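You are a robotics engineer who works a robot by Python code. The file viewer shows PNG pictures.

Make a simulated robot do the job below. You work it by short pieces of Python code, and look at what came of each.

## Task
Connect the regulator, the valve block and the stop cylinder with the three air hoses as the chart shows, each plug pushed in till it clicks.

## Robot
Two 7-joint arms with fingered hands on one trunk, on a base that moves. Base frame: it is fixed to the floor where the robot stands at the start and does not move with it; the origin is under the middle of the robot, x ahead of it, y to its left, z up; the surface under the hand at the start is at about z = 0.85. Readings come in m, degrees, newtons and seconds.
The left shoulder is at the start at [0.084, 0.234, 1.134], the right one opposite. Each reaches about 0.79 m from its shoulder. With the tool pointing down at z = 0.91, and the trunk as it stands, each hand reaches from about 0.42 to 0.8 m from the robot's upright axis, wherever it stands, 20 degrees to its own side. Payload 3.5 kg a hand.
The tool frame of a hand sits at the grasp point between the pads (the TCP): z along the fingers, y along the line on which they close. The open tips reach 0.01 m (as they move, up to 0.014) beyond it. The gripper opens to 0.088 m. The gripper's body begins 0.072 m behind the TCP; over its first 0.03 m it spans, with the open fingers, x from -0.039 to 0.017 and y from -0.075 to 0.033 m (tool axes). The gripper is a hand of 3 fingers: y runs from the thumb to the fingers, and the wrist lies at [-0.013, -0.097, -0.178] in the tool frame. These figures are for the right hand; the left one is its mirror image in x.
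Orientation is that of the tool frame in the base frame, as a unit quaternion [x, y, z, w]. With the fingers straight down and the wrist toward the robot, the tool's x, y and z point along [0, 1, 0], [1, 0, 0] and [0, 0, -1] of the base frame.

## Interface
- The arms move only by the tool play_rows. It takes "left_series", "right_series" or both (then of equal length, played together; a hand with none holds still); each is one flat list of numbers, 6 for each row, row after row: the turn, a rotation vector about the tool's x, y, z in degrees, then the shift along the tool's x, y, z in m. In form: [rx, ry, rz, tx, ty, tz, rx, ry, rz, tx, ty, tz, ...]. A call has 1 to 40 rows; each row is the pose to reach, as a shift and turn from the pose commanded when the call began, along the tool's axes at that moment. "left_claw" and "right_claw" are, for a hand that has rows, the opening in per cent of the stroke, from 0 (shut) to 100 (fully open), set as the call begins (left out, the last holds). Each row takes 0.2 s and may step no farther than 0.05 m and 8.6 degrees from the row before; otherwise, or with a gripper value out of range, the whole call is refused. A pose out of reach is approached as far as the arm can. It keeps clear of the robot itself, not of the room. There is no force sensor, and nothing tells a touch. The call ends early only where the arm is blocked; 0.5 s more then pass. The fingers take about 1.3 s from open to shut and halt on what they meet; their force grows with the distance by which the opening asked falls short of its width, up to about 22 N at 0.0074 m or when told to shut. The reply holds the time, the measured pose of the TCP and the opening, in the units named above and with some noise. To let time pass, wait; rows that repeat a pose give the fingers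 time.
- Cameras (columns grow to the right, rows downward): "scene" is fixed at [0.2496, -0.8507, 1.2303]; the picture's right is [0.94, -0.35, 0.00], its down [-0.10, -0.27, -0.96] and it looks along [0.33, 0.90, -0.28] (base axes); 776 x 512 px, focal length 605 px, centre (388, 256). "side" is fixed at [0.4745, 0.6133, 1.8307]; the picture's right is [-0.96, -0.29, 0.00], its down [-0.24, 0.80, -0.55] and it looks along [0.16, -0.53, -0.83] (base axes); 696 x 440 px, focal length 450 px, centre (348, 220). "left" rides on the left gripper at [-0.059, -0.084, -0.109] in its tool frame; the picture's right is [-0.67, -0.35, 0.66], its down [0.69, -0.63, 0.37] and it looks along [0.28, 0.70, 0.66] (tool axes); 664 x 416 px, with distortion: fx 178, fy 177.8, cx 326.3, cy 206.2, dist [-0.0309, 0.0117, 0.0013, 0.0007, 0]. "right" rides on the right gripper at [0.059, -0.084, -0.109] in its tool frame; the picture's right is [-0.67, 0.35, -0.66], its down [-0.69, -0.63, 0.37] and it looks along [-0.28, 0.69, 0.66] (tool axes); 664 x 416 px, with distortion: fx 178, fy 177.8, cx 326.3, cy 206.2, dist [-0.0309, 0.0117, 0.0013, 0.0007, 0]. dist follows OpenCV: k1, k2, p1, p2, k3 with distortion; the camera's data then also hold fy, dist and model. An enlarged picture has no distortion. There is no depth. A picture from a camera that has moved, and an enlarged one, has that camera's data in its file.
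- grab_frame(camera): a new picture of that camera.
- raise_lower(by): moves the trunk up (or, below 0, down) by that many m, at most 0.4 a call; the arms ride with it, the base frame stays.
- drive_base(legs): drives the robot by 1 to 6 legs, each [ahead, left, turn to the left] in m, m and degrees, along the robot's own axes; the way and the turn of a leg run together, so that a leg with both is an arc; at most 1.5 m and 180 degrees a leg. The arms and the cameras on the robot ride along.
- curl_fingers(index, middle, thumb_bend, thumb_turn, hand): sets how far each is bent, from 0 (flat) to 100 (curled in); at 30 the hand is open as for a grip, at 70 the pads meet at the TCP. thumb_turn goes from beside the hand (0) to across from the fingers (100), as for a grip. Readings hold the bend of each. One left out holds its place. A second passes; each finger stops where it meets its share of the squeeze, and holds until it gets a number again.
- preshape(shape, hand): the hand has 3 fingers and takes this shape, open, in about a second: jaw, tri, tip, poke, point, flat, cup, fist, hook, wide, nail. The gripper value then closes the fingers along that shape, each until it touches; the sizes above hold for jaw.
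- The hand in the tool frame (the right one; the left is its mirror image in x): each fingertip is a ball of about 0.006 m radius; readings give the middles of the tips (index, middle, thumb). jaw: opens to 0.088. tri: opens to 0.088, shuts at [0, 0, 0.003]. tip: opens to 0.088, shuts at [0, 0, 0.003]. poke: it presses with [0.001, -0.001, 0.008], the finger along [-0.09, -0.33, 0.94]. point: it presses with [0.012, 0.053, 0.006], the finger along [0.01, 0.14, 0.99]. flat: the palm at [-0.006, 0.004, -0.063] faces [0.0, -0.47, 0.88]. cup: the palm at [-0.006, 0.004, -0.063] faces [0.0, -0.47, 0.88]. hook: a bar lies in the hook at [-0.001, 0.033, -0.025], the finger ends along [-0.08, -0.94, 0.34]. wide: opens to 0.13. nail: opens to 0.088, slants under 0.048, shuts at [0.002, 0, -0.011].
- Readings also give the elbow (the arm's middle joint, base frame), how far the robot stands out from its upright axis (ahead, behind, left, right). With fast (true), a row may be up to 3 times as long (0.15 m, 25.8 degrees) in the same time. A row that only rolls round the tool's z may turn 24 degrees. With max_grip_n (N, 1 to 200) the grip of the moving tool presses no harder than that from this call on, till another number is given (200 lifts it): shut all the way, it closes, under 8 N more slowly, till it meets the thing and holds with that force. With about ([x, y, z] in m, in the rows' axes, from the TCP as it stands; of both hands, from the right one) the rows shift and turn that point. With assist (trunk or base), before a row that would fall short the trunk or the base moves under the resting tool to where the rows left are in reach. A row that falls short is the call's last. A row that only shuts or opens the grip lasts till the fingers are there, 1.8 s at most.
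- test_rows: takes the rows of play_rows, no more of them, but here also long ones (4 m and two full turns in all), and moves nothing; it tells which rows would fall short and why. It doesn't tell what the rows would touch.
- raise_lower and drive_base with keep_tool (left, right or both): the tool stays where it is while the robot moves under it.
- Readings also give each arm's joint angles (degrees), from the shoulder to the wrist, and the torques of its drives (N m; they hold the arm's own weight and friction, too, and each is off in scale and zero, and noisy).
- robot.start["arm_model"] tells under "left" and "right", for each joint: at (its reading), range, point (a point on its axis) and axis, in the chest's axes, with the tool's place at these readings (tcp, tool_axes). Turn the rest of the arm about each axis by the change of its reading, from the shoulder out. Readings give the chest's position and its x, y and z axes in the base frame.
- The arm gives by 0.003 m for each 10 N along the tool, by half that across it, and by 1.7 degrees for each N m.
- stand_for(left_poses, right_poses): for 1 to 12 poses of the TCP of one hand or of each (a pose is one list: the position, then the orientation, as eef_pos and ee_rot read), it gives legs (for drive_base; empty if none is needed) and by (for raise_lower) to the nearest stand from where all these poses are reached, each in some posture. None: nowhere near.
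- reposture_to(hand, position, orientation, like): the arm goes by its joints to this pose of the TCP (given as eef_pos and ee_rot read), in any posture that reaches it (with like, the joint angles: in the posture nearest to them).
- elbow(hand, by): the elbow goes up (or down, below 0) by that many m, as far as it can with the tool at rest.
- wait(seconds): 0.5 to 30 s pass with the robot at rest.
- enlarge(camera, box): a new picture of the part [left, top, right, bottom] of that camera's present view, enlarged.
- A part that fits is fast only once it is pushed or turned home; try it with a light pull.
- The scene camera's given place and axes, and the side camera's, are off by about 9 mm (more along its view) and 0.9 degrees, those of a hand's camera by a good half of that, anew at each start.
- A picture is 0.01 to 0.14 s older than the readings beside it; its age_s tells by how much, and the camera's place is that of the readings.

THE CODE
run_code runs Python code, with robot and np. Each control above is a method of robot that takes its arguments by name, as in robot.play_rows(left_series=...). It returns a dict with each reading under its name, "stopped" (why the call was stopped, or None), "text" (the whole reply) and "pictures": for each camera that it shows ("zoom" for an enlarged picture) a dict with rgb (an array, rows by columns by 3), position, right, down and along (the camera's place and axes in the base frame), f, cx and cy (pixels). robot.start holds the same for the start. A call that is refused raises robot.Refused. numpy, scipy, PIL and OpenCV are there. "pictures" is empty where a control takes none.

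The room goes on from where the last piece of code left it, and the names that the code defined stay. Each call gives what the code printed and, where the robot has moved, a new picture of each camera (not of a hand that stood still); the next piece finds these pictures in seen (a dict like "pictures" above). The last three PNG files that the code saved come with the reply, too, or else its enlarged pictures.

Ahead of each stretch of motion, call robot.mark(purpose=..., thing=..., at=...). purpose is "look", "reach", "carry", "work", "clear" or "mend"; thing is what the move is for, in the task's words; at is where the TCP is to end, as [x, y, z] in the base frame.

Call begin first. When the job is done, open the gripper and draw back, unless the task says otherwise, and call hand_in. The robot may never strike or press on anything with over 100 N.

Request:
begin()

```text
The code runs in /workdir/runs/start0.
time: 0.0
left_eef_pos: [0.4786, 0.3312, 1.2301]
left_ee_rot: [0.706, 0.708, -0.002, 0.0]
left_opening: 0.0877
left_shape: jaw
left_bend: [30.0, 30.0, 30.0, 97.0]
left_fingertips: [[-0.0048, 0.049, 0.0015], [0.0095, 0.0496, 0.0034], [-0.0001, -0.0502, 0.0005]]
left_joint angles: [97.0, 89.2, -39.2, 101.0, 132.9, -121.5, 79.1]
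left_joint torques: [9.52, 3.25, 4.72, -2.0, -0.24, 0.09, 0.09]
left_elbow: [0.2095, 0.4902, 1.233]
right_eef_pos: [0.4519, -0.1139, 1.1857]
right_ee_rot: [0.708, 0.707, -0.001, -0.001]
right_opening: 0.0877
right_shape: jaw
right_bend: [30.0, 30.0, 30.0, 97.0]
right_fingertips: [[0.005, 0.0481, 0.0017], [-0.0086, 0.0494, 0.0031], [0.0002, -0.0503, 0.0008]]
right_joint angles: [128.9, 68.6, -75.0, 114.9, -121.3, 108.0, -138.9]
right_joint torques: [10.29, 0.82, 3.85, -2.5, -0.41, -0.27, 0.03]
right_elbow: [0.2724, -0.4015, 1.3077]
trunk travel left (down, up): [-0.2, 0.255]
robot x, y, heading: [-0.0012, 0.0001, -0.1]
stands out: [0.543, 0.23, 0.56, 0.459]
chest position: [0.0249, 0.0015, 1.1215]
chest axes: [[0.9848, -0.0001, -0.1739], [0.0, 1.0, -0.0007], [0.1739, 0.0007, 0.9848]]
at 0 s; pictures: scene, right, left, side
```

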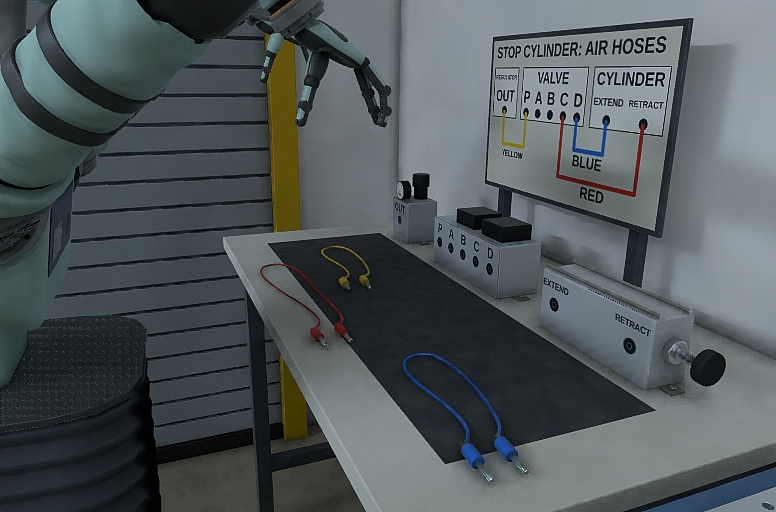

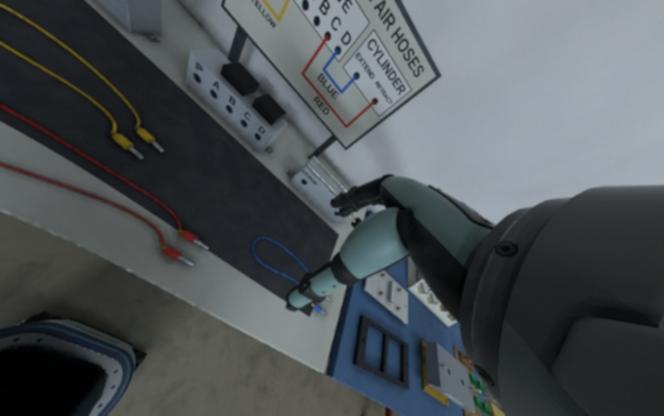

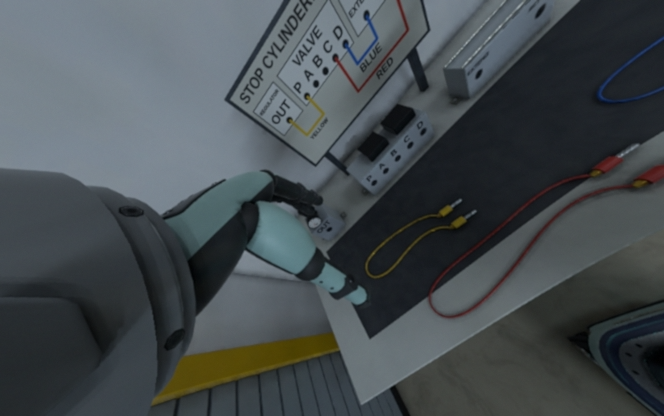

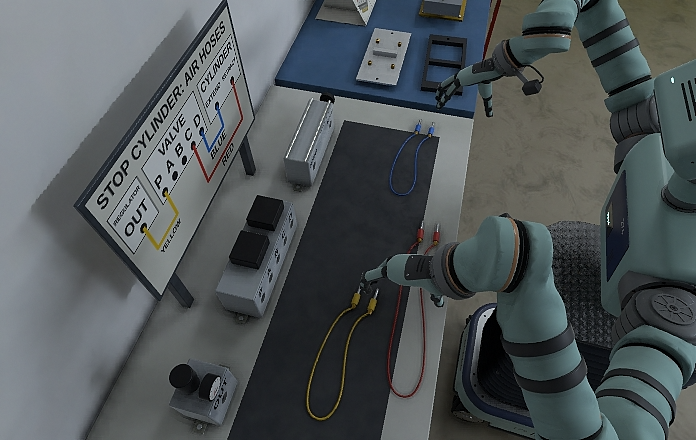

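```python
import numpy as np, cv2, json
from PIL import Image
print(robot.start.keys())
print(robot.start['arm_model'])
for k,v in robot.start['pictures'].items():
    print(k,{a:b for a,b in v.items() if a!='rgb'})
def save(p,name):
    Image.fromarray(p['rgb']).save(name)
Z={}
def zoom(cam,box,name):
    r=robot.enlarge(camera=cam,box=box)
    p=r['pictures']['zoom']; Z[name]=p
    save(p,name+'.png'); print(name,p['rgb'].shape,{a:b for a,b in p.items() if a!='rgb'})
    return p
zoom('scene',[480,10,700,240],'chart')
zoom('scene',[380,160,560,310],'s_valve')
zoom('scene',[520,250,740,410],'s_cyl')
```

```text
dict_keys(['stopped', 'text', 'time', 'left_eef_pos', 'left_ee_rot', 'left_opening', 'left_shape', 'left_bend', 'left_fingertips', 'left_joint angles', 'left_joint torques', 'left_elbow', 'right_eef_pos', 'right_ee_rot', 'right_opening', 'right_shape', 'right_bend', 'right_fingertips', 'right_joint angles', 'right_joint torques', 'right_elbow', 'trunk travel left (down, up)', 'robot x, y, heading', 'stands out', 'chest position', 'chest axes', 'pictures', 'arm_model'])
{'left': {'at': [97.03, 89.17, -39.23, 101.04, 132.9, -121.5, 79.12], 'range': [[-66.0, 170.0], [-23.0, 147.0], [-147.0, 147.0], [2.0, 144.0], [-164.0, 164.0], [-164.0, 164.0], [-172.0, 172.0]], 'point': [[0.0363, 0.1723, 0.0009], [0.056, 0.233, 0.0223], [0.0837, 0.3141, 0.0511], [0.1626, 0.4906, 0.1399], [0.2135, 0.4587, 0.2147], [0.2975, 0.3421, 0.3455], [0.3379, 0.3421, 0.3081]], 'axis': [[0.001, -0.9551, -0.2962], [-0.1252, -0.2939, 0.9476], [-0.3059, -0.8971, -0.3187], [0.8103, -0.0695, -0.582], [-0.4321, 0.6, -0.6733], [-0.9449, -0.1645, -0.283], [-0.733, -0.0006, 0.6802]], 'slides': [False, False, False, False, False, False, False], 'tcp': [0.4242, 0.3295, 0.1876], 'tool_axes': [[-0.001, 1.0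, -0.0002], [0.9844, 0.001, 0.176], [0.176, 0.0, -0.9844]]}, 'right': {'at': [128.91, 68.63, -75.04, 114.92, -121.27, 108.02, -138.87], 'range': [[-66.0, 170.0], [-23.0, 147.0], [-147.0, 147.0], [2.0, 144.0], [-164.0, 164.0], [-164.0, 164.0], [-172.0, 172.0]], 'point': [[0.0364, -0.1738, 0.0006], [0.0518, -0.2316, 0.0316], [0.0955, -0.2887, 0.0864], [0.2096, -0.3994, 0.2277], [0.244, -0.3179, 0.2648], [0.2792, -0.1296, 0.2979], [0.3195, -0.1296, 0.2604]], 'axis': [[-0.0008, -0.9555, 0.2949], [0.6304, -0.2294, -0.7416], [0.4833, -0.6317, 0.6062], [-0.7658, 0.0305, 0.6424], [0.1811, 0.9687, 0.1699], [-0.0219, 0.6532, -0.7569], [0.7324, 0.0013, -0.6809]], 'slides': [False, False, False, False, False, False, False], 'tcp': [0.4057, -0.1167, 0.1398], 'tool_axes': [[-0.0006, 1.0, 0.0013], [0.9845, 0.0004, 0.1751], [0.1751, 0.0014, -0.9845]]}}
scene {'position': array([ 0.2496, -0.8507,  1.2303]), 'right': array([ 0.9384, -0.3457,  0.    ]), 'down': array([-0.098, -0.266, -0.959]), 'along': array([ 0.3315,  0.8999, -0.2834]), 'f': 604.7, 'cx': 388.0, 'cy': 256.0, 'age_s': 0.132}
right {'position': array([ 0.3705, -0.0557,  1.296 ]), 'right': array([ 0.3499, -0.6704,  0.6542]), 'down': array([-0.6311, -0.6849, -0.3642]), 'along': array([ 0.6923, -0.2855, -0.6628]), 'f': 178.0, 'cx': 326.3, 'cy': 206.2, 'fy': 177.8, 'dist': array([-0.0309,  0.0117,  0.0013,  0.0007,  0.    ]), 'model': 'radial', 'age_s': 0.125}
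left {'position': array([0.396 , 0.2707, 1.3388]), 'right': array([-0.3474, -0.6717, -0.6542]), 'down': array([-0.6302,  0.6839, -0.3676]), 'along': array([ 0.6944,  0.2846, -0.6609]), 'f': 178.0, 'cx': 326.3, 'cy': 206.2, 'fy': 177.8, 'dist': array([-0.0309,  0.0117,  0.0013,  0.0007,  0.    ]), 'model': 'radial', 'age_s': 0.128}
side {'position': array([0.4745, 0.6133, 1.8307]), 'right': array([-0.956 , -0.2934,  0.    ]), 'down': array([-0.2443,  0.7959, -0.5539]), 'along': array([ 0.1625, -0.5296, -0.8326]), 'f': 449.9, 'cx': 348.0, 'cy': 220.0, 'age_s': 0.106}
chart (512, 776, 3) {'position': array([ 0.2496, -0.8507,  1.2303]), 'right': array([ 0.9384, -0.3457,  0.    ]), 'down': array([-0.098, -0.266, -0.959]), 'along': array([ 0.3315,  0.8999, -0.2834]), 'f': 1346.1, 'cx': -61.7, 'cy': 547.6, 'age_s': 0.132}
s_valve (512, 776, 3) {'position': array([ 0.2496, -0.8507,  1.2303]), 'right': array([ 0.9384, -0.3457,  0.    ]), 'down': array([-0.098, -0.266, -0.959]), 'along': array([ 0.3315,  0.8999, -0.2834]), 'f': 2064.1, 'cx': 108.1, 'cy': 327.7, 'age_s': 0.132}
s_cyl (512, 776, 3) {'position': array([ 0.2496, -0.8507,  1.2303]), 'right': array([ 0.9384, -0.3457,  0.    ]), 'down': array([-0.098, -0.266, -0.959]), 'along': array([ 0.3315,  0.8999, -0.2834]), 'f': 1935.1, 'cx': -386.4, 'cy': 19.2, 'age_s': 0.132}
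at 0 s; pictures: chart.png, s_valve.png, s_cyl.png
```

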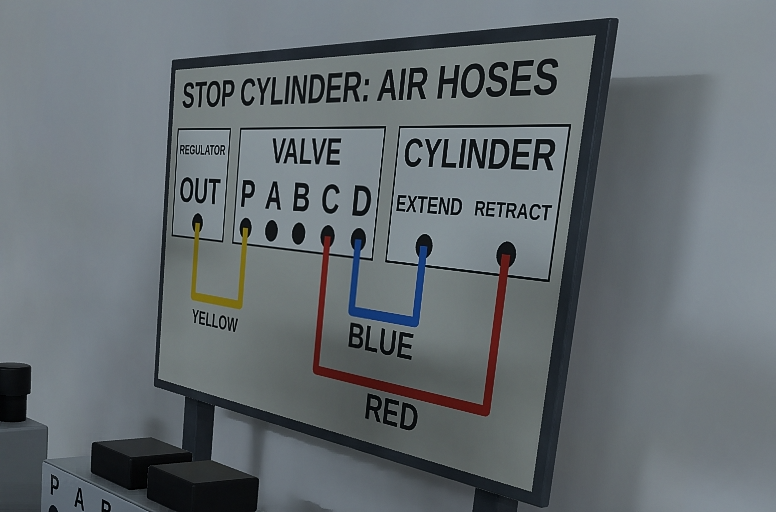

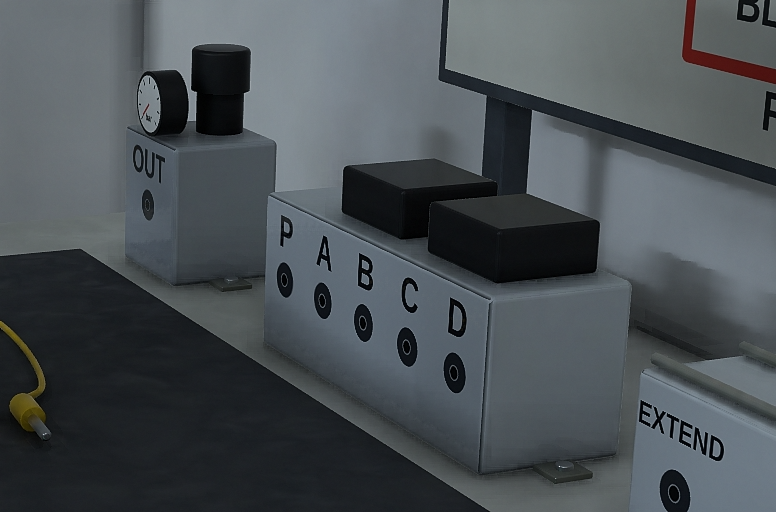

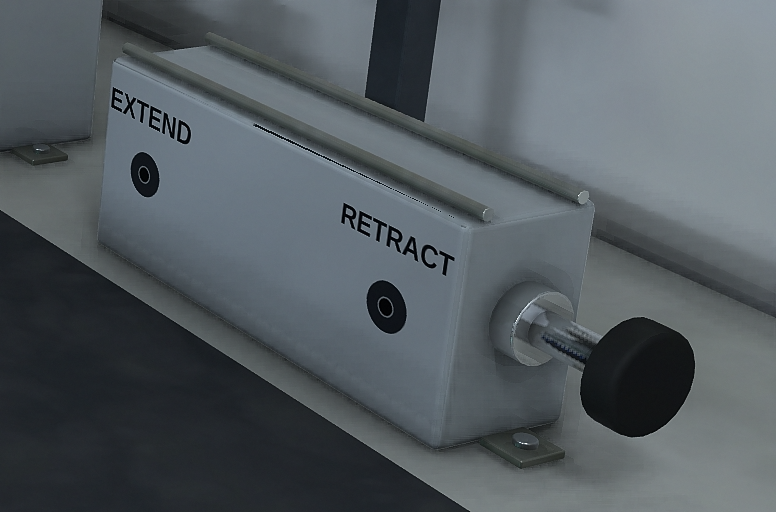

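```python
zoom('scene',[420,410,550,496],'s_blue')
zoom('scene',[270,290,400,376],'s_red')
zoom('scene',[290,230,420,316],'s_yel')
```

```text
s_blue (512, 776, 3) {'position': array([ 0.2496, -0.8507,  1.2303]), 'right': array([ 0.9384, -0.3457,  0.    ]), 'down': array([-0.098, -0.266, -0.959]), 'along': array([ 0.3315,  0.8999, -0.2834]), 'f': 3600.1, 'cx': -189.5, 'cy': -916.8, 'age_s': 0.132}
s_red (512, 776, 3) {'position': array([ 0.2496, -0.8507,  1.2303]), 'right': array([ 0.9384, -0.3457,  0.    ]), 'down': array([-0.098, -0.266, -0.959]), 'along': array([ 0.3315,  0.8999, -0.2834]), 'f': 3600.1, 'cx': 703.5, 'cy': -202.4, 'age_s': 0.132}
s_yel (512, 776, 3) {'position': array([ 0.2496, -0.8507,  1.2303]), 'right': array([ 0.9384, -0.3457,  0.    ]), 'down': array([-0.098, -0.266, -0.959]), 'along': array([ 0.3315,  0.8999, -0.2834]), 'f': 3600.1, 'cx': 584.5, 'cy': 154.8, 'age_s': 0.132}
at 0 s; pictures: s_blue.png, s_red.png, s_yel.png
```

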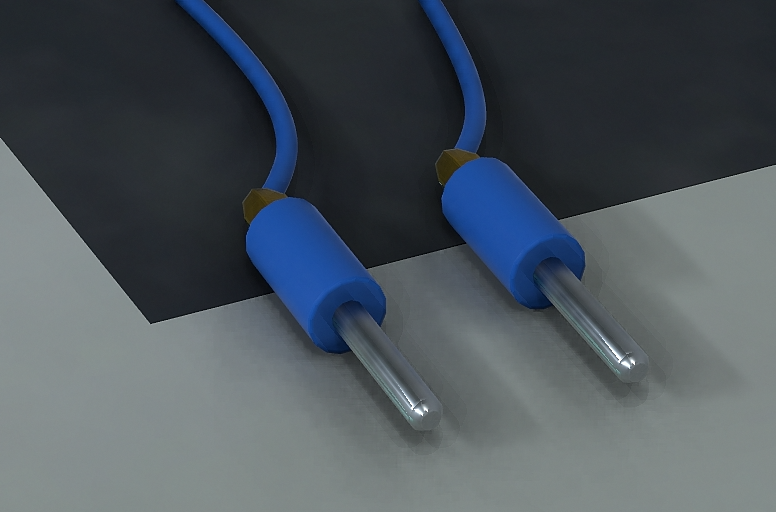

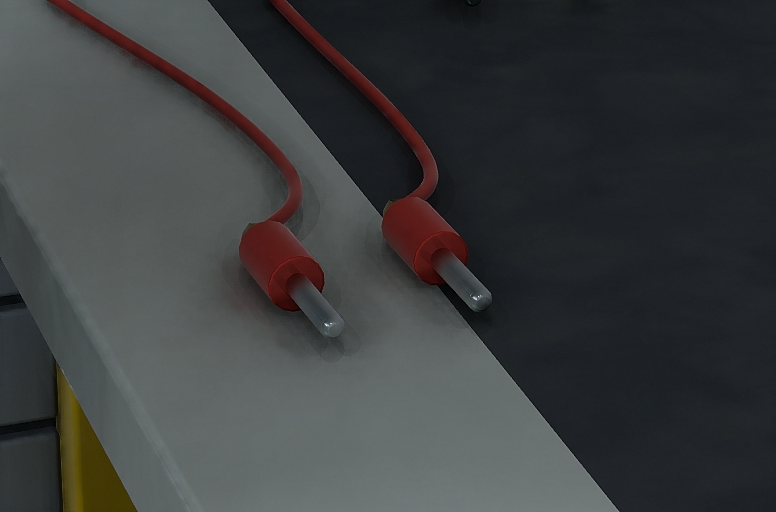

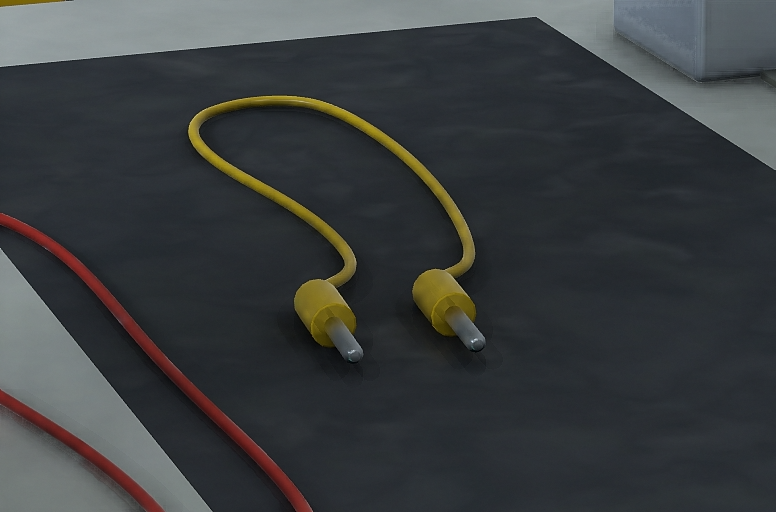

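```python
zoom('side',[365,100,481,173],'d_blue')
zoom('side',[370,200,486,273],'d_red')
zoom('side',[310,265,426,338],'d_yel')
```

```text
d_blue (440, 696, 3) {'position': array([0.4745, 0.6133, 1.8307]), 'right': array([-0.956 , -0.2934,  0.    ]), 'down': array([-0.2443,  0.7959, -0.5539]), 'along': array([ 0.1625, -0.5296, -0.8326]), 'f': 2699.4, 'cx': -102.0, 'cy': 721.0, 'age_s': 0.106}
d_red (440, 696, 3) {'position': array([0.4745, 0.6133, 1.8307]), 'right': array([-0.956 , -0.2934,  0.    ]), 'down': array([-0.2443,  0.7959, -0.5539]), 'along': array([ 0.1625, -0.5296, -0.8326]), 'f': 2699.4, 'cx': -132.0, 'cy': 121.0, 'age_s': 0.106}
d_yel (440, 696, 3) {'position': array([0.4745, 0.6133, 1.8307]), 'right': array([-0.956 , -0.2934,  0.    ]), 'down': array([-0.2443,  0.7959, -0.5539]), 'along': array([ 0.1625, -0.5296, -0.8326]), 'f': 2699.4, 'cx': 228.0, 'cy': -269.0, 'age_s': 0.106}
at 0 s; pictures: d_blue.png, d_red.png, d_yel.png
```

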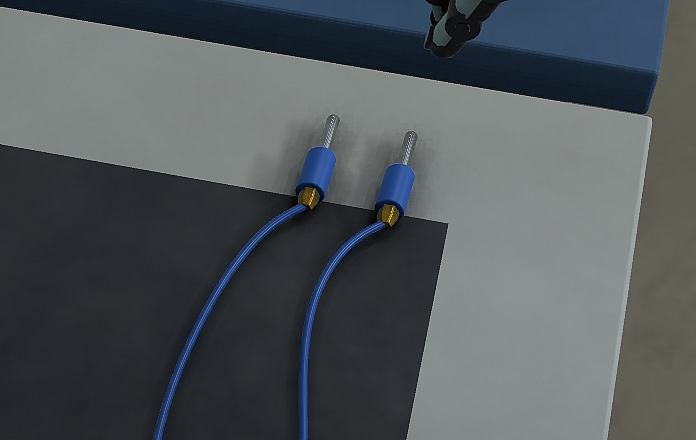

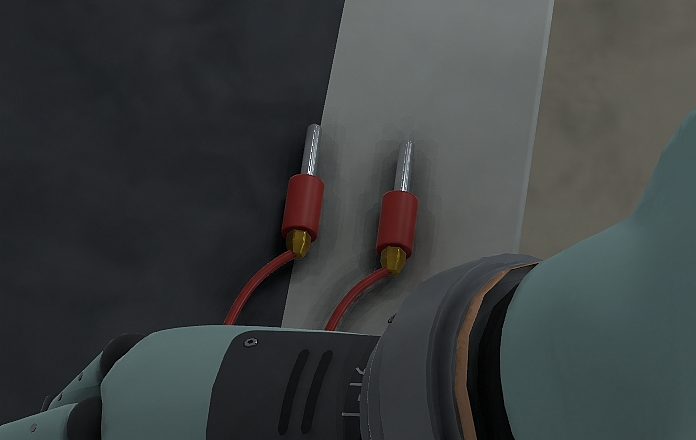

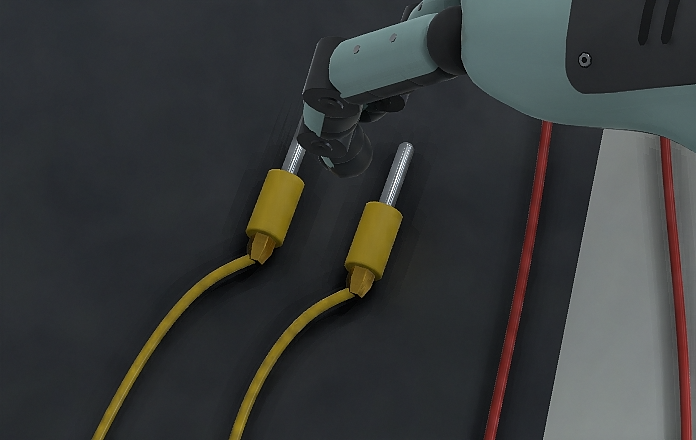

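```python
zoom('side',[240,85,400,195],'d_cyl')
zoom('side',[170,190,370,330],'d_valve')
zoom('side',[140,345,290,440],'d_reg')
```

```text
d_cyl (440, 696, 3) {'position': array([0.4745, 0.6133, 1.8307]), 'right': array([-0.956 , -0.2934,  0.    ]), 'down': array([-0.2443,  0.7959, -0.5539]), 'along': array([ 0.1625, -0.5296, -0.8326]), 'f': 1799.6, 'cx': 460.0, 'cy': 540.0, 'age_s': 0.106}
d_valve (440, 696, 3) {'position': array([0.4745, 0.6133, 1.8307]), 'right': array([-0.956 , -0.2934,  0.    ]), 'down': array([-0.2443,  0.7959, -0.5539]), 'along': array([ 0.1625, -0.5296, -0.8326]), 'f': 1414.0, 'cx': 593.1, 'cy': 94.3, 'age_s': 0.106}
d_reg (440, 696, 3) {'position': array([0.4745, 0.6133, 1.8307]), 'right': array([-0.956 , -0.2934,  0.    ]), 'down': array([-0.2443,  0.7959, -0.5539]), 'along': array([ 0.1625, -0.5296, -0.8326]), 'f': 2083.8, 'cx': 964.0, 'cy': -578.9, 'age_s': 0.106}
at 0 s; pictures: d_cyl.png, d_valve.png, d_reg.png
```

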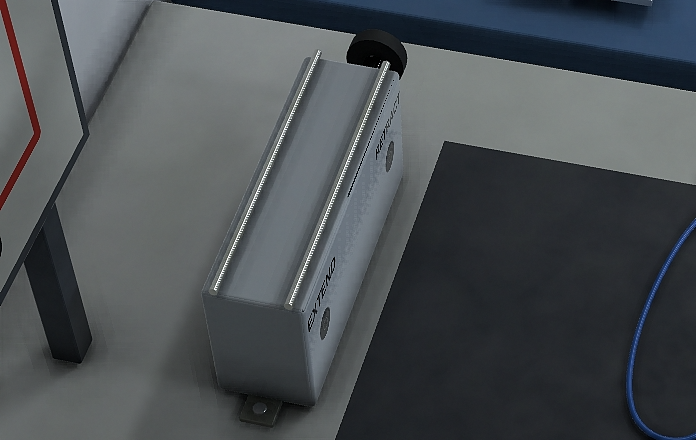

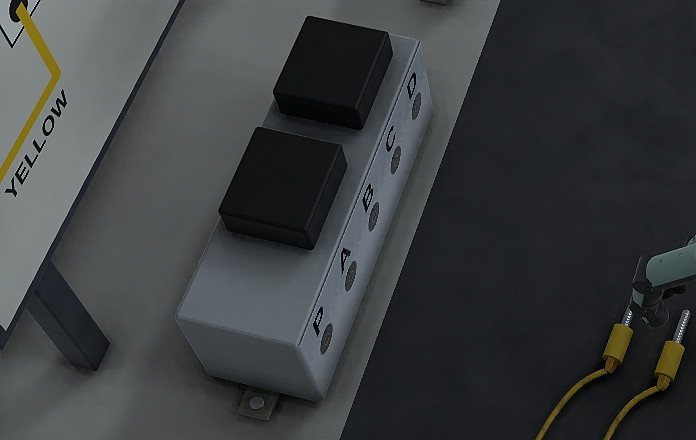

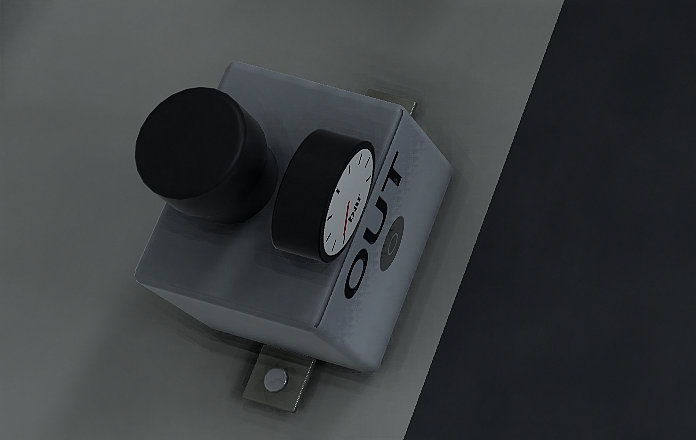

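```python
zoom('left',[330,95,466,205],'l_valve')
zoom('left',[400,175,511,245],'l_yel')
zoom('left',[553,130,664,200],'l_red')
```

```text
l_valve (415, 664, 3) {'position': array([0.396 , 0.2707, 1.3388]), 'right': array([-0.3474, -0.6717, -0.6542]), 'down': array([-0.6302,  0.6839, -0.3676]), 'along': array([ 0.6944,  0.2846, -0.6609]), 'f': 655.9, 'cx': 62.6, 'cy': 419.4, 'age_s': 0.128}
l_yel (415, 664, 3) {'position': array([0.396 , 0.2707, 1.3388]), 'right': array([-0.3474, -0.6717, -0.6542]), 'down': array([-0.6302,  0.6839, -0.3676]), 'along': array([ 0.6944,  0.2846, -0.6609]), 'f': 1034.2, 'cx': -429.6, 'cy': 186.6, 'age_s': 0.128}
l_red (415, 664, 3) {'position': array([0.396 , 0.2707, 1.3388]), 'right': array([-0.3474, -0.6717, -0.6542]), 'down': array([-0.6302,  0.6839, -0.3676]), 'along': array([ 0.6944,  0.2846, -0.6609]), 'f': 1035.4, 'cx': -1289.1, 'cy': 453.7, 'age_s': 0.128}
at 0 s; pictures: l_valve.png, l_yel.png, l_red.png
```

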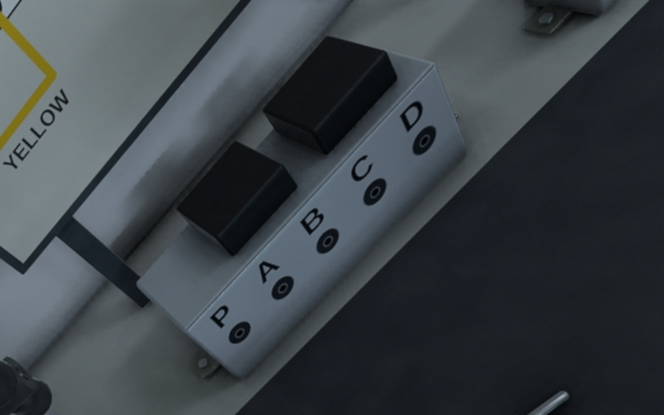

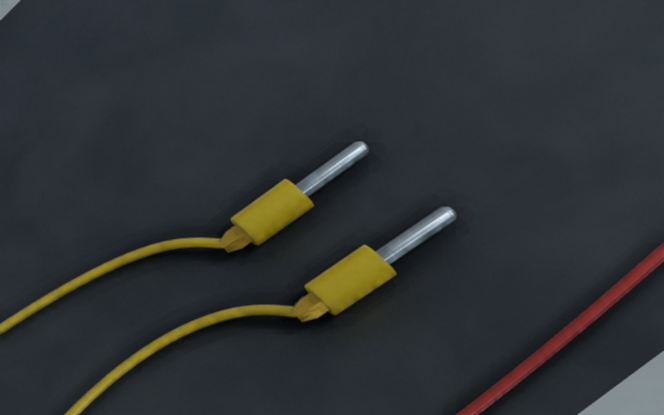

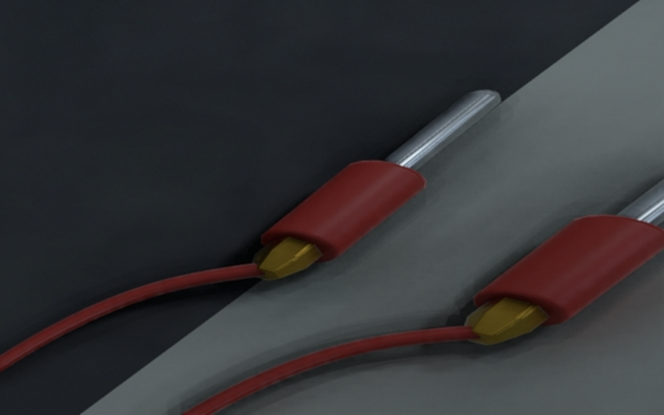

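```python
zoom('right',[160,55,310,160],'r_valve')
zoom('right',[80,105,191,175],'r_yel')
zoom('right',[130,210,241,280],'r_red')
```

```text
r_valve (415, 664, 3) {'position': array([ 0.3705, -0.0557,  1.296 ]), 'right': array([ 0.3499, -0.6704,  0.6542]), 'down': array([-0.6311, -0.6849, -0.3642]), 'along': array([ 0.6923, -0.2855, -0.6628]), 'f': 678.3, 'cx': 687.9, 'cy': 591.7, 'age_s': 0.125}
r_yel (415, 664, 3) {'position': array([ 0.3705, -0.0557,  1.296 ]), 'right': array([ 0.3499, -0.6704,  0.6542]), 'down': array([-0.6311, -0.6849, -0.3642]), 'along': array([ 0.6923, -0.2855, -0.6628]), 'f': 1023.5, 'cx': 1449.0, 'cy': 598.2, 'age_s': 0.125}
r_red (415, 664, 3) {'position': array([ 0.3705, -0.0557,  1.296 ]), 'right': array([ 0.3499, -0.6704,  0.6542]), 'down': array([-0.6311, -0.6849, -0.3642]), 'along': array([ 0.6923, -0.2855, -0.6628]), 'f': 1027.7, 'cx': 1160.0, 'cy': -20.0, 'age_s': 0.125}
at 0 s; pictures: r_valve.png, r_yel.png, r_red.png
```

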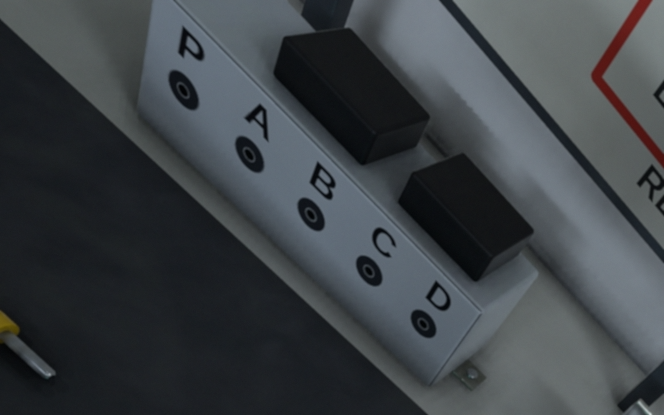

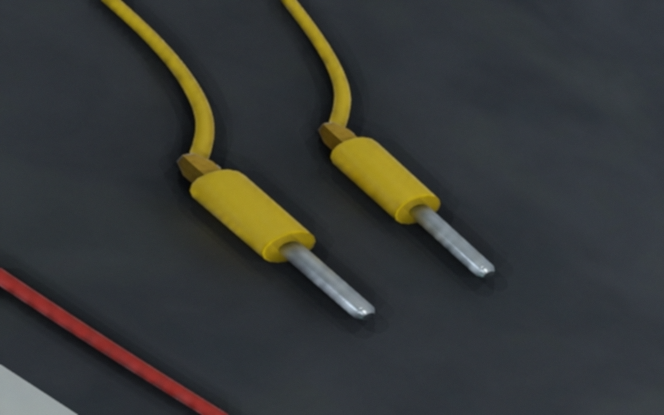

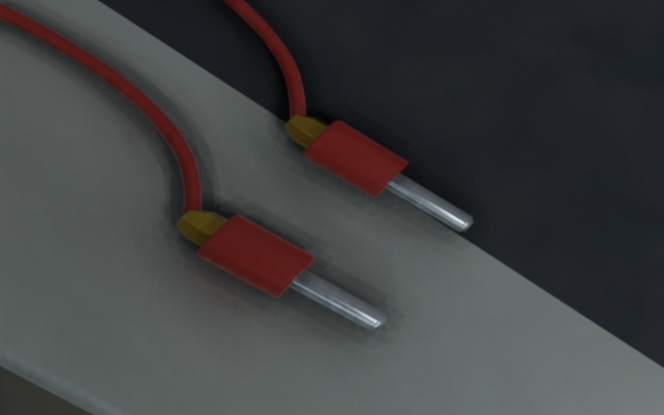

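```python
zoom('left',[430,0,600,106],'l_cyl')
zoom('left',[275,185,386,265],'l_reg')
zoom('right',[240,225,390,330],'r_blue')
```

```text
l_cyl (415, 664, 3) {'position': array([0.396 , 0.2707, 1.3388]), 'right': array([-0.3474, -0.6717, -0.6542]), 'down': array([-0.6302,  0.6839, -0.3676]), 'along': array([ 0.6944,  0.2846, -0.6609]), 'f': 669.1, 'cx': -379.2, 'cy': 793.7, 'age_s': 0.128}
l_reg (415, 664, 3) {'position': array([0.396 , 0.2707, 1.3388]), 'right': array([-0.3474, -0.6717, -0.6542]), 'down': array([-0.6302,  0.6839, -0.3676]), 'along': array([ 0.6944,  0.2846, -0.6609]), 'f': 917.8, 'cx': 310.3, 'cy': 110.0, 'age_s': 0.128}
r_blue (415, 664, 3) {'position': array([ 0.3705, -0.0557,  1.296 ]), 'right': array([ 0.3499, -0.6704,  0.6542]), 'down': array([-0.6311, -0.6849, -0.3642]), 'along': array([ 0.6923, -0.2855, -0.6628]), 'f': 691.3, 'cx': 377.2, 'cy': -73.4, 'age_s': 0.125}
at 0 s; pictures: l_cyl.png, l_reg.png, r_blue.png
```

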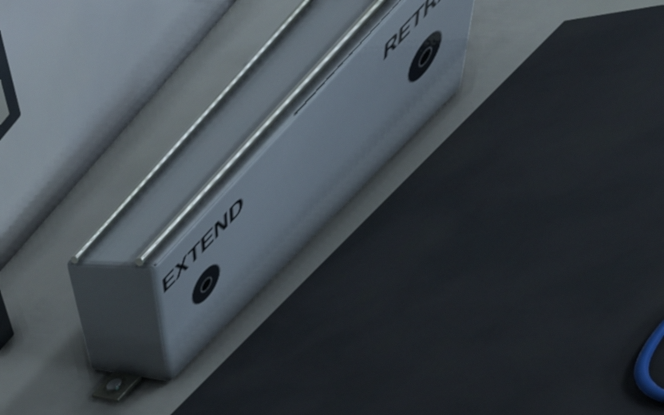

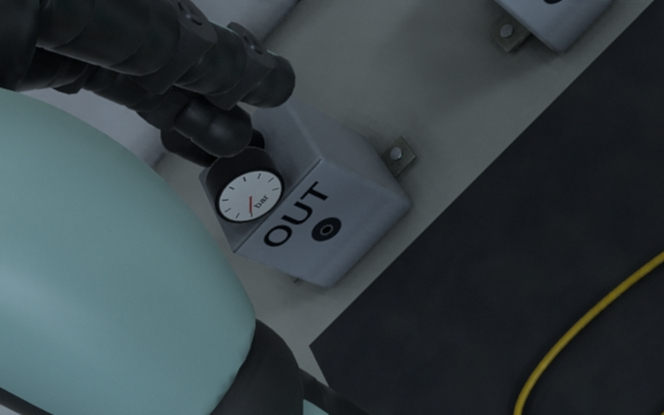

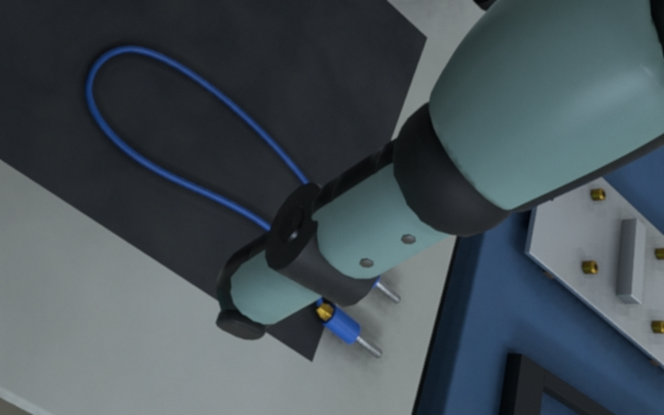

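```python
from scipy.spatial.transform import Rotation as Rot
from scipy.optimize import least_squares
np.set_printoptions(precision=4,suppress=True,linewidth=160)
obs={
's_valve':dict(OUT=(148,205),P=(284.5,279.5),A=(322.5,301),B=(363,323),C=(407,347),D=(454,372.5),EXT=(675,492),M3=(81,249)),
's_cyl':dict(EXT=(144.5,174.5),RET=(386,307)),
'd_cyl':dict(EXT=(325,323),RET=(390,156.5),M2=(444,141)),
'd_valve':dict(P=(326.5,339),A=(351,275.5),B=(374,216),C=(396,160),D=(416.5,106.5)),
'd_reg':dict(OUT=(392,243.5)),
'l_valve':dict(P=(239,332.5),A=(282.5,287.5),B=(327.5,240.5),C=(375,191.5),D=(425,140)),
'r_valve':dict(P=(183.5,90),A=(249,154.5),B=(311,214.5),C=(369,270.5),D=(423.5,323.5)),
'l_cyl':dict(EXT=(206,284),RET=(425,56.5),M2=(565,20)),
'l_reg':dict(OUT=(326.5,229.5),M3=(309,345)),
's_blue':dict(M1=(151,323),B1=(426,415),B2=(632,367)),
'd_blue':dict(M1=(448,223),B1=(411,136),B2=(334,120)),
'r_blue':dict(M1=(312,361),M2=(427,38),B1=(378,353),B2=(397,299)),
's_red':dict(R1=(333,326),R2=(480,299)),
'd_red':dict(R1=(406,146),R2=(314,129)),
'l_red':dict(R2=(485,99)),
'r_red':dict(R1=(376,319),R2=(464,223)),
's_yel':dict(Y1=(354,353),Y2=(476,342),M3=(537,17)),
'd_yel':dict(Y1=(406,149)),
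'l_yel':dict(Y1=(447,215),Y2=(360,149)),
'r_yel':dict(Y1=(364,310),Y2=(485,269)),
}
CAM={'s':'scene','d':'side','l':'left','r':'right'}
def camRt(p):
    R=np.array([p['right'],p['down'],p['along']],float).T
    u,s,vt=np.linalg.svd(R); return u@vt,np.array(p['position'],float)
corr={c:np.zeros(6) for c in CAM.values()}
def cRt(p,c):
    R,t=camRt(p)
    return R@Rot.from_rotvec(c[:3]).as_matrix(), t+R@c[3:]
def proj(p,X,c):
    R,t=cRt(p,c); x=(np.atleast_2d(X)-t)@R
    return np.c_[p['f']*x[:,0]/x[:,2]+p['cx'],p['f']*x[:,1]/x[:,2]+p['cy']]
def ray(p,uv,c):
    R,t=cRt(p,c); d=R@np.array([(uv[0]-p['cx'])/p['f'],(uv[1]-p['cy'])/p['f'],1]); return t,d/np.linalg.norm(d)
def tri(rays):
    A=np.zeros((3,3));b=np.zeros(3)
    for t,d in rays:
        M=np.eye(3)-np.outer(d,d);A+=M;b+=M@t
    return np.linalg.solve(A,b)
names=sorted({k for v in obs.values() for k in v})
X0={n:tri([ray(Z[z],o[n],corr[CAM[z[0]]]) for z,o in obs.items() if n in o]) for n in names}
cams=list(CAM.values())
def res(x):
    C={c:x[6*i:6*i+6] for i,c in enumerate(cams)}
    X={n:x[24+3*i:27+3*i] for i,n in enumerate(names)}
    r=[]
    for z,o in obs.items():
        for n,uv in o.items():
            r+=list((proj(Z[z],X[n],C[CAM[z[0]]])[0]-uv)/(1.0 if n[0] in 'OPACDEM' or n in('B','RET') else 2.0))
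    for c in cams:
        s=1 if c in('scene','side') else .55
        r+=list(C[c][:3]/(np.radians(.55)*s))+list(C[c][3:]/(np.array([.005,.005,.008])*s))
    for a,b in [('M1','M2'),('M2','M3'),('P','D'),('EXT','RET'),('Y1','B1'),('Y2','B2'),('R1','R2')]:
        r.append((X[a][2]-X[b][2])/.0005)
    return np.array(r)
x0=np.r_[np.zeros(24),np.concatenate([X0[n] for n in names])]
s=least_squares(res,x0)
print(s.cost,np.abs(s.fun).max())
cov=np.linalg.inv(s.jac.T@s.jac)
for i,c in enumerate(cams):
    corr[c]=s.x[6*i:6*i+6]; print(c,np.degrees(corr[c][:3]),corr[c][3:])
W={n:s.x[24+3*i:27+3*i] for i,n in enumerate(names)}
for i,n in enumerate(names): print(n,W[n],X0[n],np.sqrt(np.diag(cov))[24+3*i:27+3*i])
```

```text
9.982320956468918 1.7093583261519845
scene [-0.2444 -0.2187 -0.726 ] [ 0.0035 -0.0035 -0.0075]
side [-0.1185 -0.206   0.3749] [-0.0012  0.0025  0.0137]
left [0.3151 0.2159 0.3279] [-0.0007  0.0014 -0.0004]
right [ 0.2561 -0.0026 -0.1793] [ 0.0003  0.0004 -0.0014]
A [0.7826 0.2254 0.8942] [0.7821 0.2242 0.8947] [0.0036 0.0025 0.0034]
B [0.7848 0.1751 0.8944] [0.7842 0.1739 0.895 ] [0.0035 0.0024 0.0034]
B1 [ 0.5249 -0.4124  0.8511] [ 0.52   -0.4137  0.8564] [0.0029 0.0035 0.0035]
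B2 [ 0.5644 -0.4127  0.8512] [ 0.5593 -0.4141  0.8562] [0.003  0.0036 0.0035]
C [0.787  0.1249 0.8944] [0.7863 0.1237 0.895 ] [0.0035 0.0024 0.0034]
D [0.789  0.0747 0.8945] [0.7883 0.0735 0.8951] [0.0035 0.0024 0.0033]
EXT [ 0.7976 -0.1159  0.8946] [ 0.7963 -0.1165  0.8949] [0.0035 0.0027 0.0034]
M1 [ 0.4965 -0.3658  0.8439] [ 0.492  -0.3673  0.8497] [0.0028 0.0033 0.0035]
M2 [ 0.7878 -0.3529  0.8437] [ 0.7891 -0.3559  0.8439] [0.0038 0.0036 0.0035]
M3 [0.748  0.5712 0.8437] [0.7503 0.5728 0.8452] [0.004  0.004  0.0036]
OUT [0.7714 0.4922 0.8938] [0.7705 0.4928 0.8948] [0.0038 0.0033 0.0034]
P [0.7805 0.276  0.8944] [0.7802 0.2749 0.8948] [0.0036 0.0026 0.0034]
R1 [ 0.4459 -0.0558  0.8513] [ 0.4428 -0.0585  0.8576] [0.0026 0.0022 0.0034]
R2 [ 0.4848 -0.053   0.8514] [ 0.4834 -0.0541  0.8561] [0.0027 0.0022 0.0034]
RET [ 0.8046 -0.2765  0.8943] [ 0.8039 -0.2768  0.8956] [0.0036 0.0032 0.0034]
Y1 [0.5465 0.1646 0.8512] [0.5449 0.1627 0.8552] [0.0028 0.0022 0.0034]
Y2 [0.5863 0.1625 0.8512] [0.587  0.1623 0.8526] [0.0029 0.0022 0.0035]
at 0 s; pictures: none, as the robot has not moved
```

```python
def onz(z,uv,h):
    t,d=ray(Z[z],uv,corr[CAM[z[0]]]); return t+d*(h-t[2])/d[2]
h=0.8512
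for uv in [(455,209),(364,245),(396,275),(305,286),(336,315),(297,314)]: print(uv,onz('l_yel',uv,h))
for uv in [(384,323),(314,260),(279,297),(236,215),(198,253),(180,222)]: print(uv,onz('r_red',uv,h))
zoom('scene',[240,0,435,129],'s_hand')
zoom('side',[425,20,560,125],'d_hand')
zoom('side',[345,215,520,325],'d_handl')
```

```text
(455, 209) [0.5462 0.1613 0.8512]
(364, 245) [0.5558 0.1912 0.8512]
(396, 275) [0.5401 0.193  0.8512]
(305, 286) [0.557  0.2172 0.8512]
(336, 315) [0.5415 0.2182 0.8512]
(297, 314) [0.5504 0.2274 0.8512]
(384, 323) [ 0.4461 -0.0584  0.8512]
(314, 260) [ 0.4498 -0.0283  0.8512]
(279, 297) [ 0.4361 -0.0297  0.8512]
(236, 215) [ 0.448  -0.002   0.8512]
(198, 253) [ 0.4341 -0.0037  0.8512]
(180, 222) [0.4382 0.0068 0.8512]
s_hand (512, 776, 3) {'position': array([ 0.2496, -0.8507,  1.2303]), 'right': array([ 0.9384, -0.3457,  0.    ]), 'down': array([-0.098, -0.266, -0.959]), 'along': array([ 0.3315,  0.8999, -0.2834]), 'f': 2400.1, 'cx': 588.4, 'cy': 1016.1, 'age_s': 0.132}
d_hand (440, 696, 3) {'position': array([0.4745, 0.6133, 1.8307]), 'right': array([-0.956 , -0.2934,  0.    ]), 'down': array([-0.2443,  0.7959, -0.5539]), 'along': array([ 0.1625, -0.5296, -0.8326]), 'f': 1885.3, 'cx': -257.5, 'cy': 838.1, 'age_s': 0.106}
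d_handl (440, 696, 3) {'position': array([0.4745, 0.6133, 1.8307]), 'right': array([-0.956 , -0.2934,  0.    ]), 'down': array([-0.2443,  0.7959, -0.5539]), 'along': array([ 0.1625, -0.5296, -0.8326]), 'f': 1789.3, 'cx': 11.9, 'cy': 21.1, 'age_s': 0.106}
at 0 s; pictures: s_hand.png, d_hand.png, d_handl.png
```

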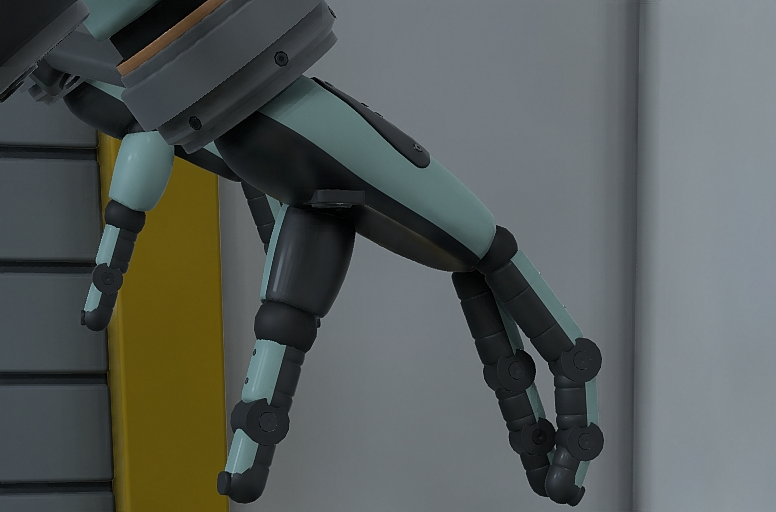

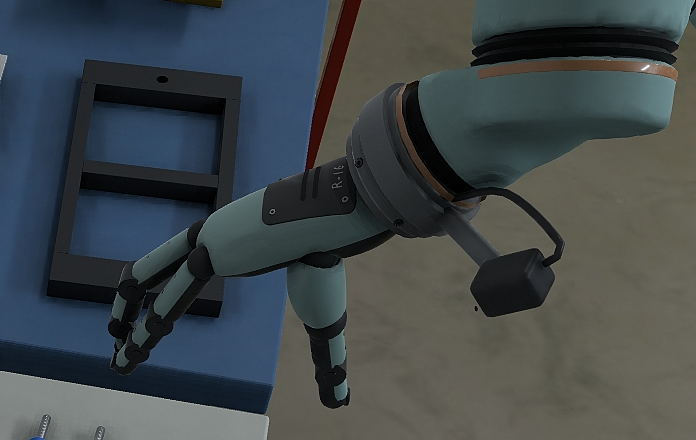

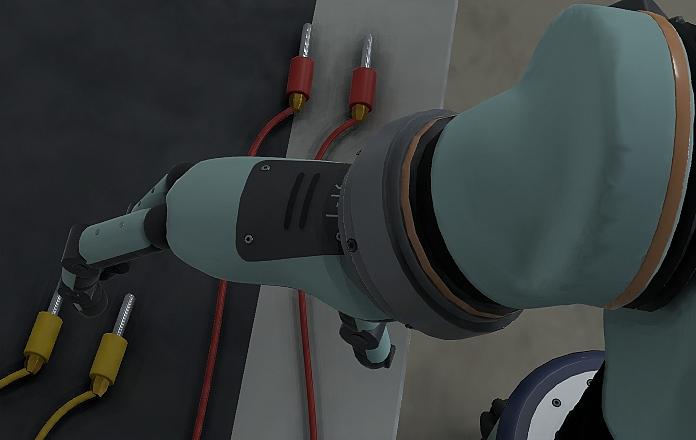

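```python
PSI=np.radians(2.43)
NP=np.array([np.cos(PSI),np.sin(PSI),0])
def tool_R(a,tilt=12,roll=0):
    # a: plug pointing direction (horizontal); right hand: plug along -x tool, z leaning toward the tip
    a=np.array(a,float);a/=np.linalg.norm(a)
    z=np.array([0,0,-1.]);z=z-a*(z@a);z/=np.linalg.norm(z)
    x=-a;y=np.cross(z,x)
    R=np.c_[x,y,z]
    return R@Rot.from_euler('x',roll,degrees=True).as_matrix()@Rot.from_euler('y',-tilt,degrees=True).as_matrix()
def pose(p,R): return [float(v) for v in list(p)+list(Rot.from_matrix(R).as_quat())]
print(tool_R([0,-1,0]),tool_R(NP))
G={n:pose(W[n]+[0,.044,0.005],tool_R([0,-1,0])) for n in ['B1','B2','R1','R2','Y1','Y2']}
I={n:pose(W[n]-NP*.015,tool_R(NP)) for n in ['OUT','P','C','D','EXT','RET']}
for L in [['B1','B2','D','EXT'],['R1','R2','C','RET'],['Y1','Y2','P','OUT'],['B1','B2','D','EXT','R1','R2','C','RET'],['EXT'],['RET'],['D'],['R1'],['B1']]:
    try:
        r=robot.stand_for(right_poses=[{**G,**I}[n] for n in L]); print(L,r['text'])
    except Exception as e: print(L,e)
# room points
S0=robot.start['pictures']
def onplane(cam,uv,ax,val):
    t,d=ray(S0[cam],uv,corr[cam]); return t+d*(val-t[ax])/d[ax]
print('table corner',onplane('scene',(223,237),2,.844),onplane('side',(476,118),2,.844),onplane('side',(433,430),2,.844))
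print('post foot',onplane('scene',(285,440),2,0),onplane('scene',(307,437),2,0),'door foot',onplane('scene',(160,476),2,0),onplane('scene',(250,458),2,0))
print('base front',[onplane('side',(452,400),2,z) for z in (.1,.2,.3)])
print('bellows',[onplane('side',(548,226),2,z) for z in (.7,.8,.9)],[onplane('scene',(147,330),1,y) for y in (-.1,0,.1)])
```

```text
[[ 0.      1.      0.    ]
 [ 0.9781  0.     -0.2079]
 [-0.2079  0.     -0.9781]] [[-0.9773 -0.0424  0.2077]
 [-0.0415  0.9991  0.0088]
 [-0.2079  0.     -0.9781]]
['B1', 'B2', 'D', 'EXT'] legs: [[0.225, 0.075, 0.0]]
by: 0.0
['R1', 'R2', 'C', 'RET'] legs: [[0.225, 0.0, 0.0], [0.0, 0.0, 30.0]]
by: 0.1
['Y1', 'Y2', 'P', 'OUT'] legs: [[0.075, 0.375, 0.0], [0.0, 0.0, 15.0]]
by: -0.2
['B1', 'B2', 'D', 'EXT', 'R1', 'R2', 'C', 'RET'] legs: [[0.225, 0.0, 0.0], [0.0, 0.0, 30.0]]
by: 0.1
['EXT'] legs: [[0.225, 0.0, 0.0]]
by: 0.0
['RET'] legs: [[0.225, -0.075, 0.0]]
by: 0.0
['D'] legs: [[0.225, 0.075, 0.0]]
by: 0.0
['R1'] legs: []
by: 0.0
['B1'] legs: []
by: 0.0
table corner [0.3614 0.6482 0.844 ] [ 0.4049 -0.4754  0.844 ] [0.3644 0.4223 0.844 ]
post foot [0.55   1.0025 0.    ] [0.6271 0.9956 0.    ] door foot [0.1368 0.9339 0.    ] [0.4201 0.9368 0.    ]
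base front [array([0.2315, 0.1622, 0.1   ]), array([0.2458, 0.1882, 0.2   ]), array([0.2601, 0.2142, 0.3   ])]
bellows [array([ 0.1287, -0.2462,  0.7   ]), array([ 0.1599, -0.1697,  0.8   ]), array([ 0.1911, -0.0933,  0.9   ])] [array([ 0.2068, -0.1   ,  0.9263]), array([0.201 , 0.    , 0.8854]), array([0.1952, 0.1   , 0.8446])]
at 0 s; pictures: scene, side
```

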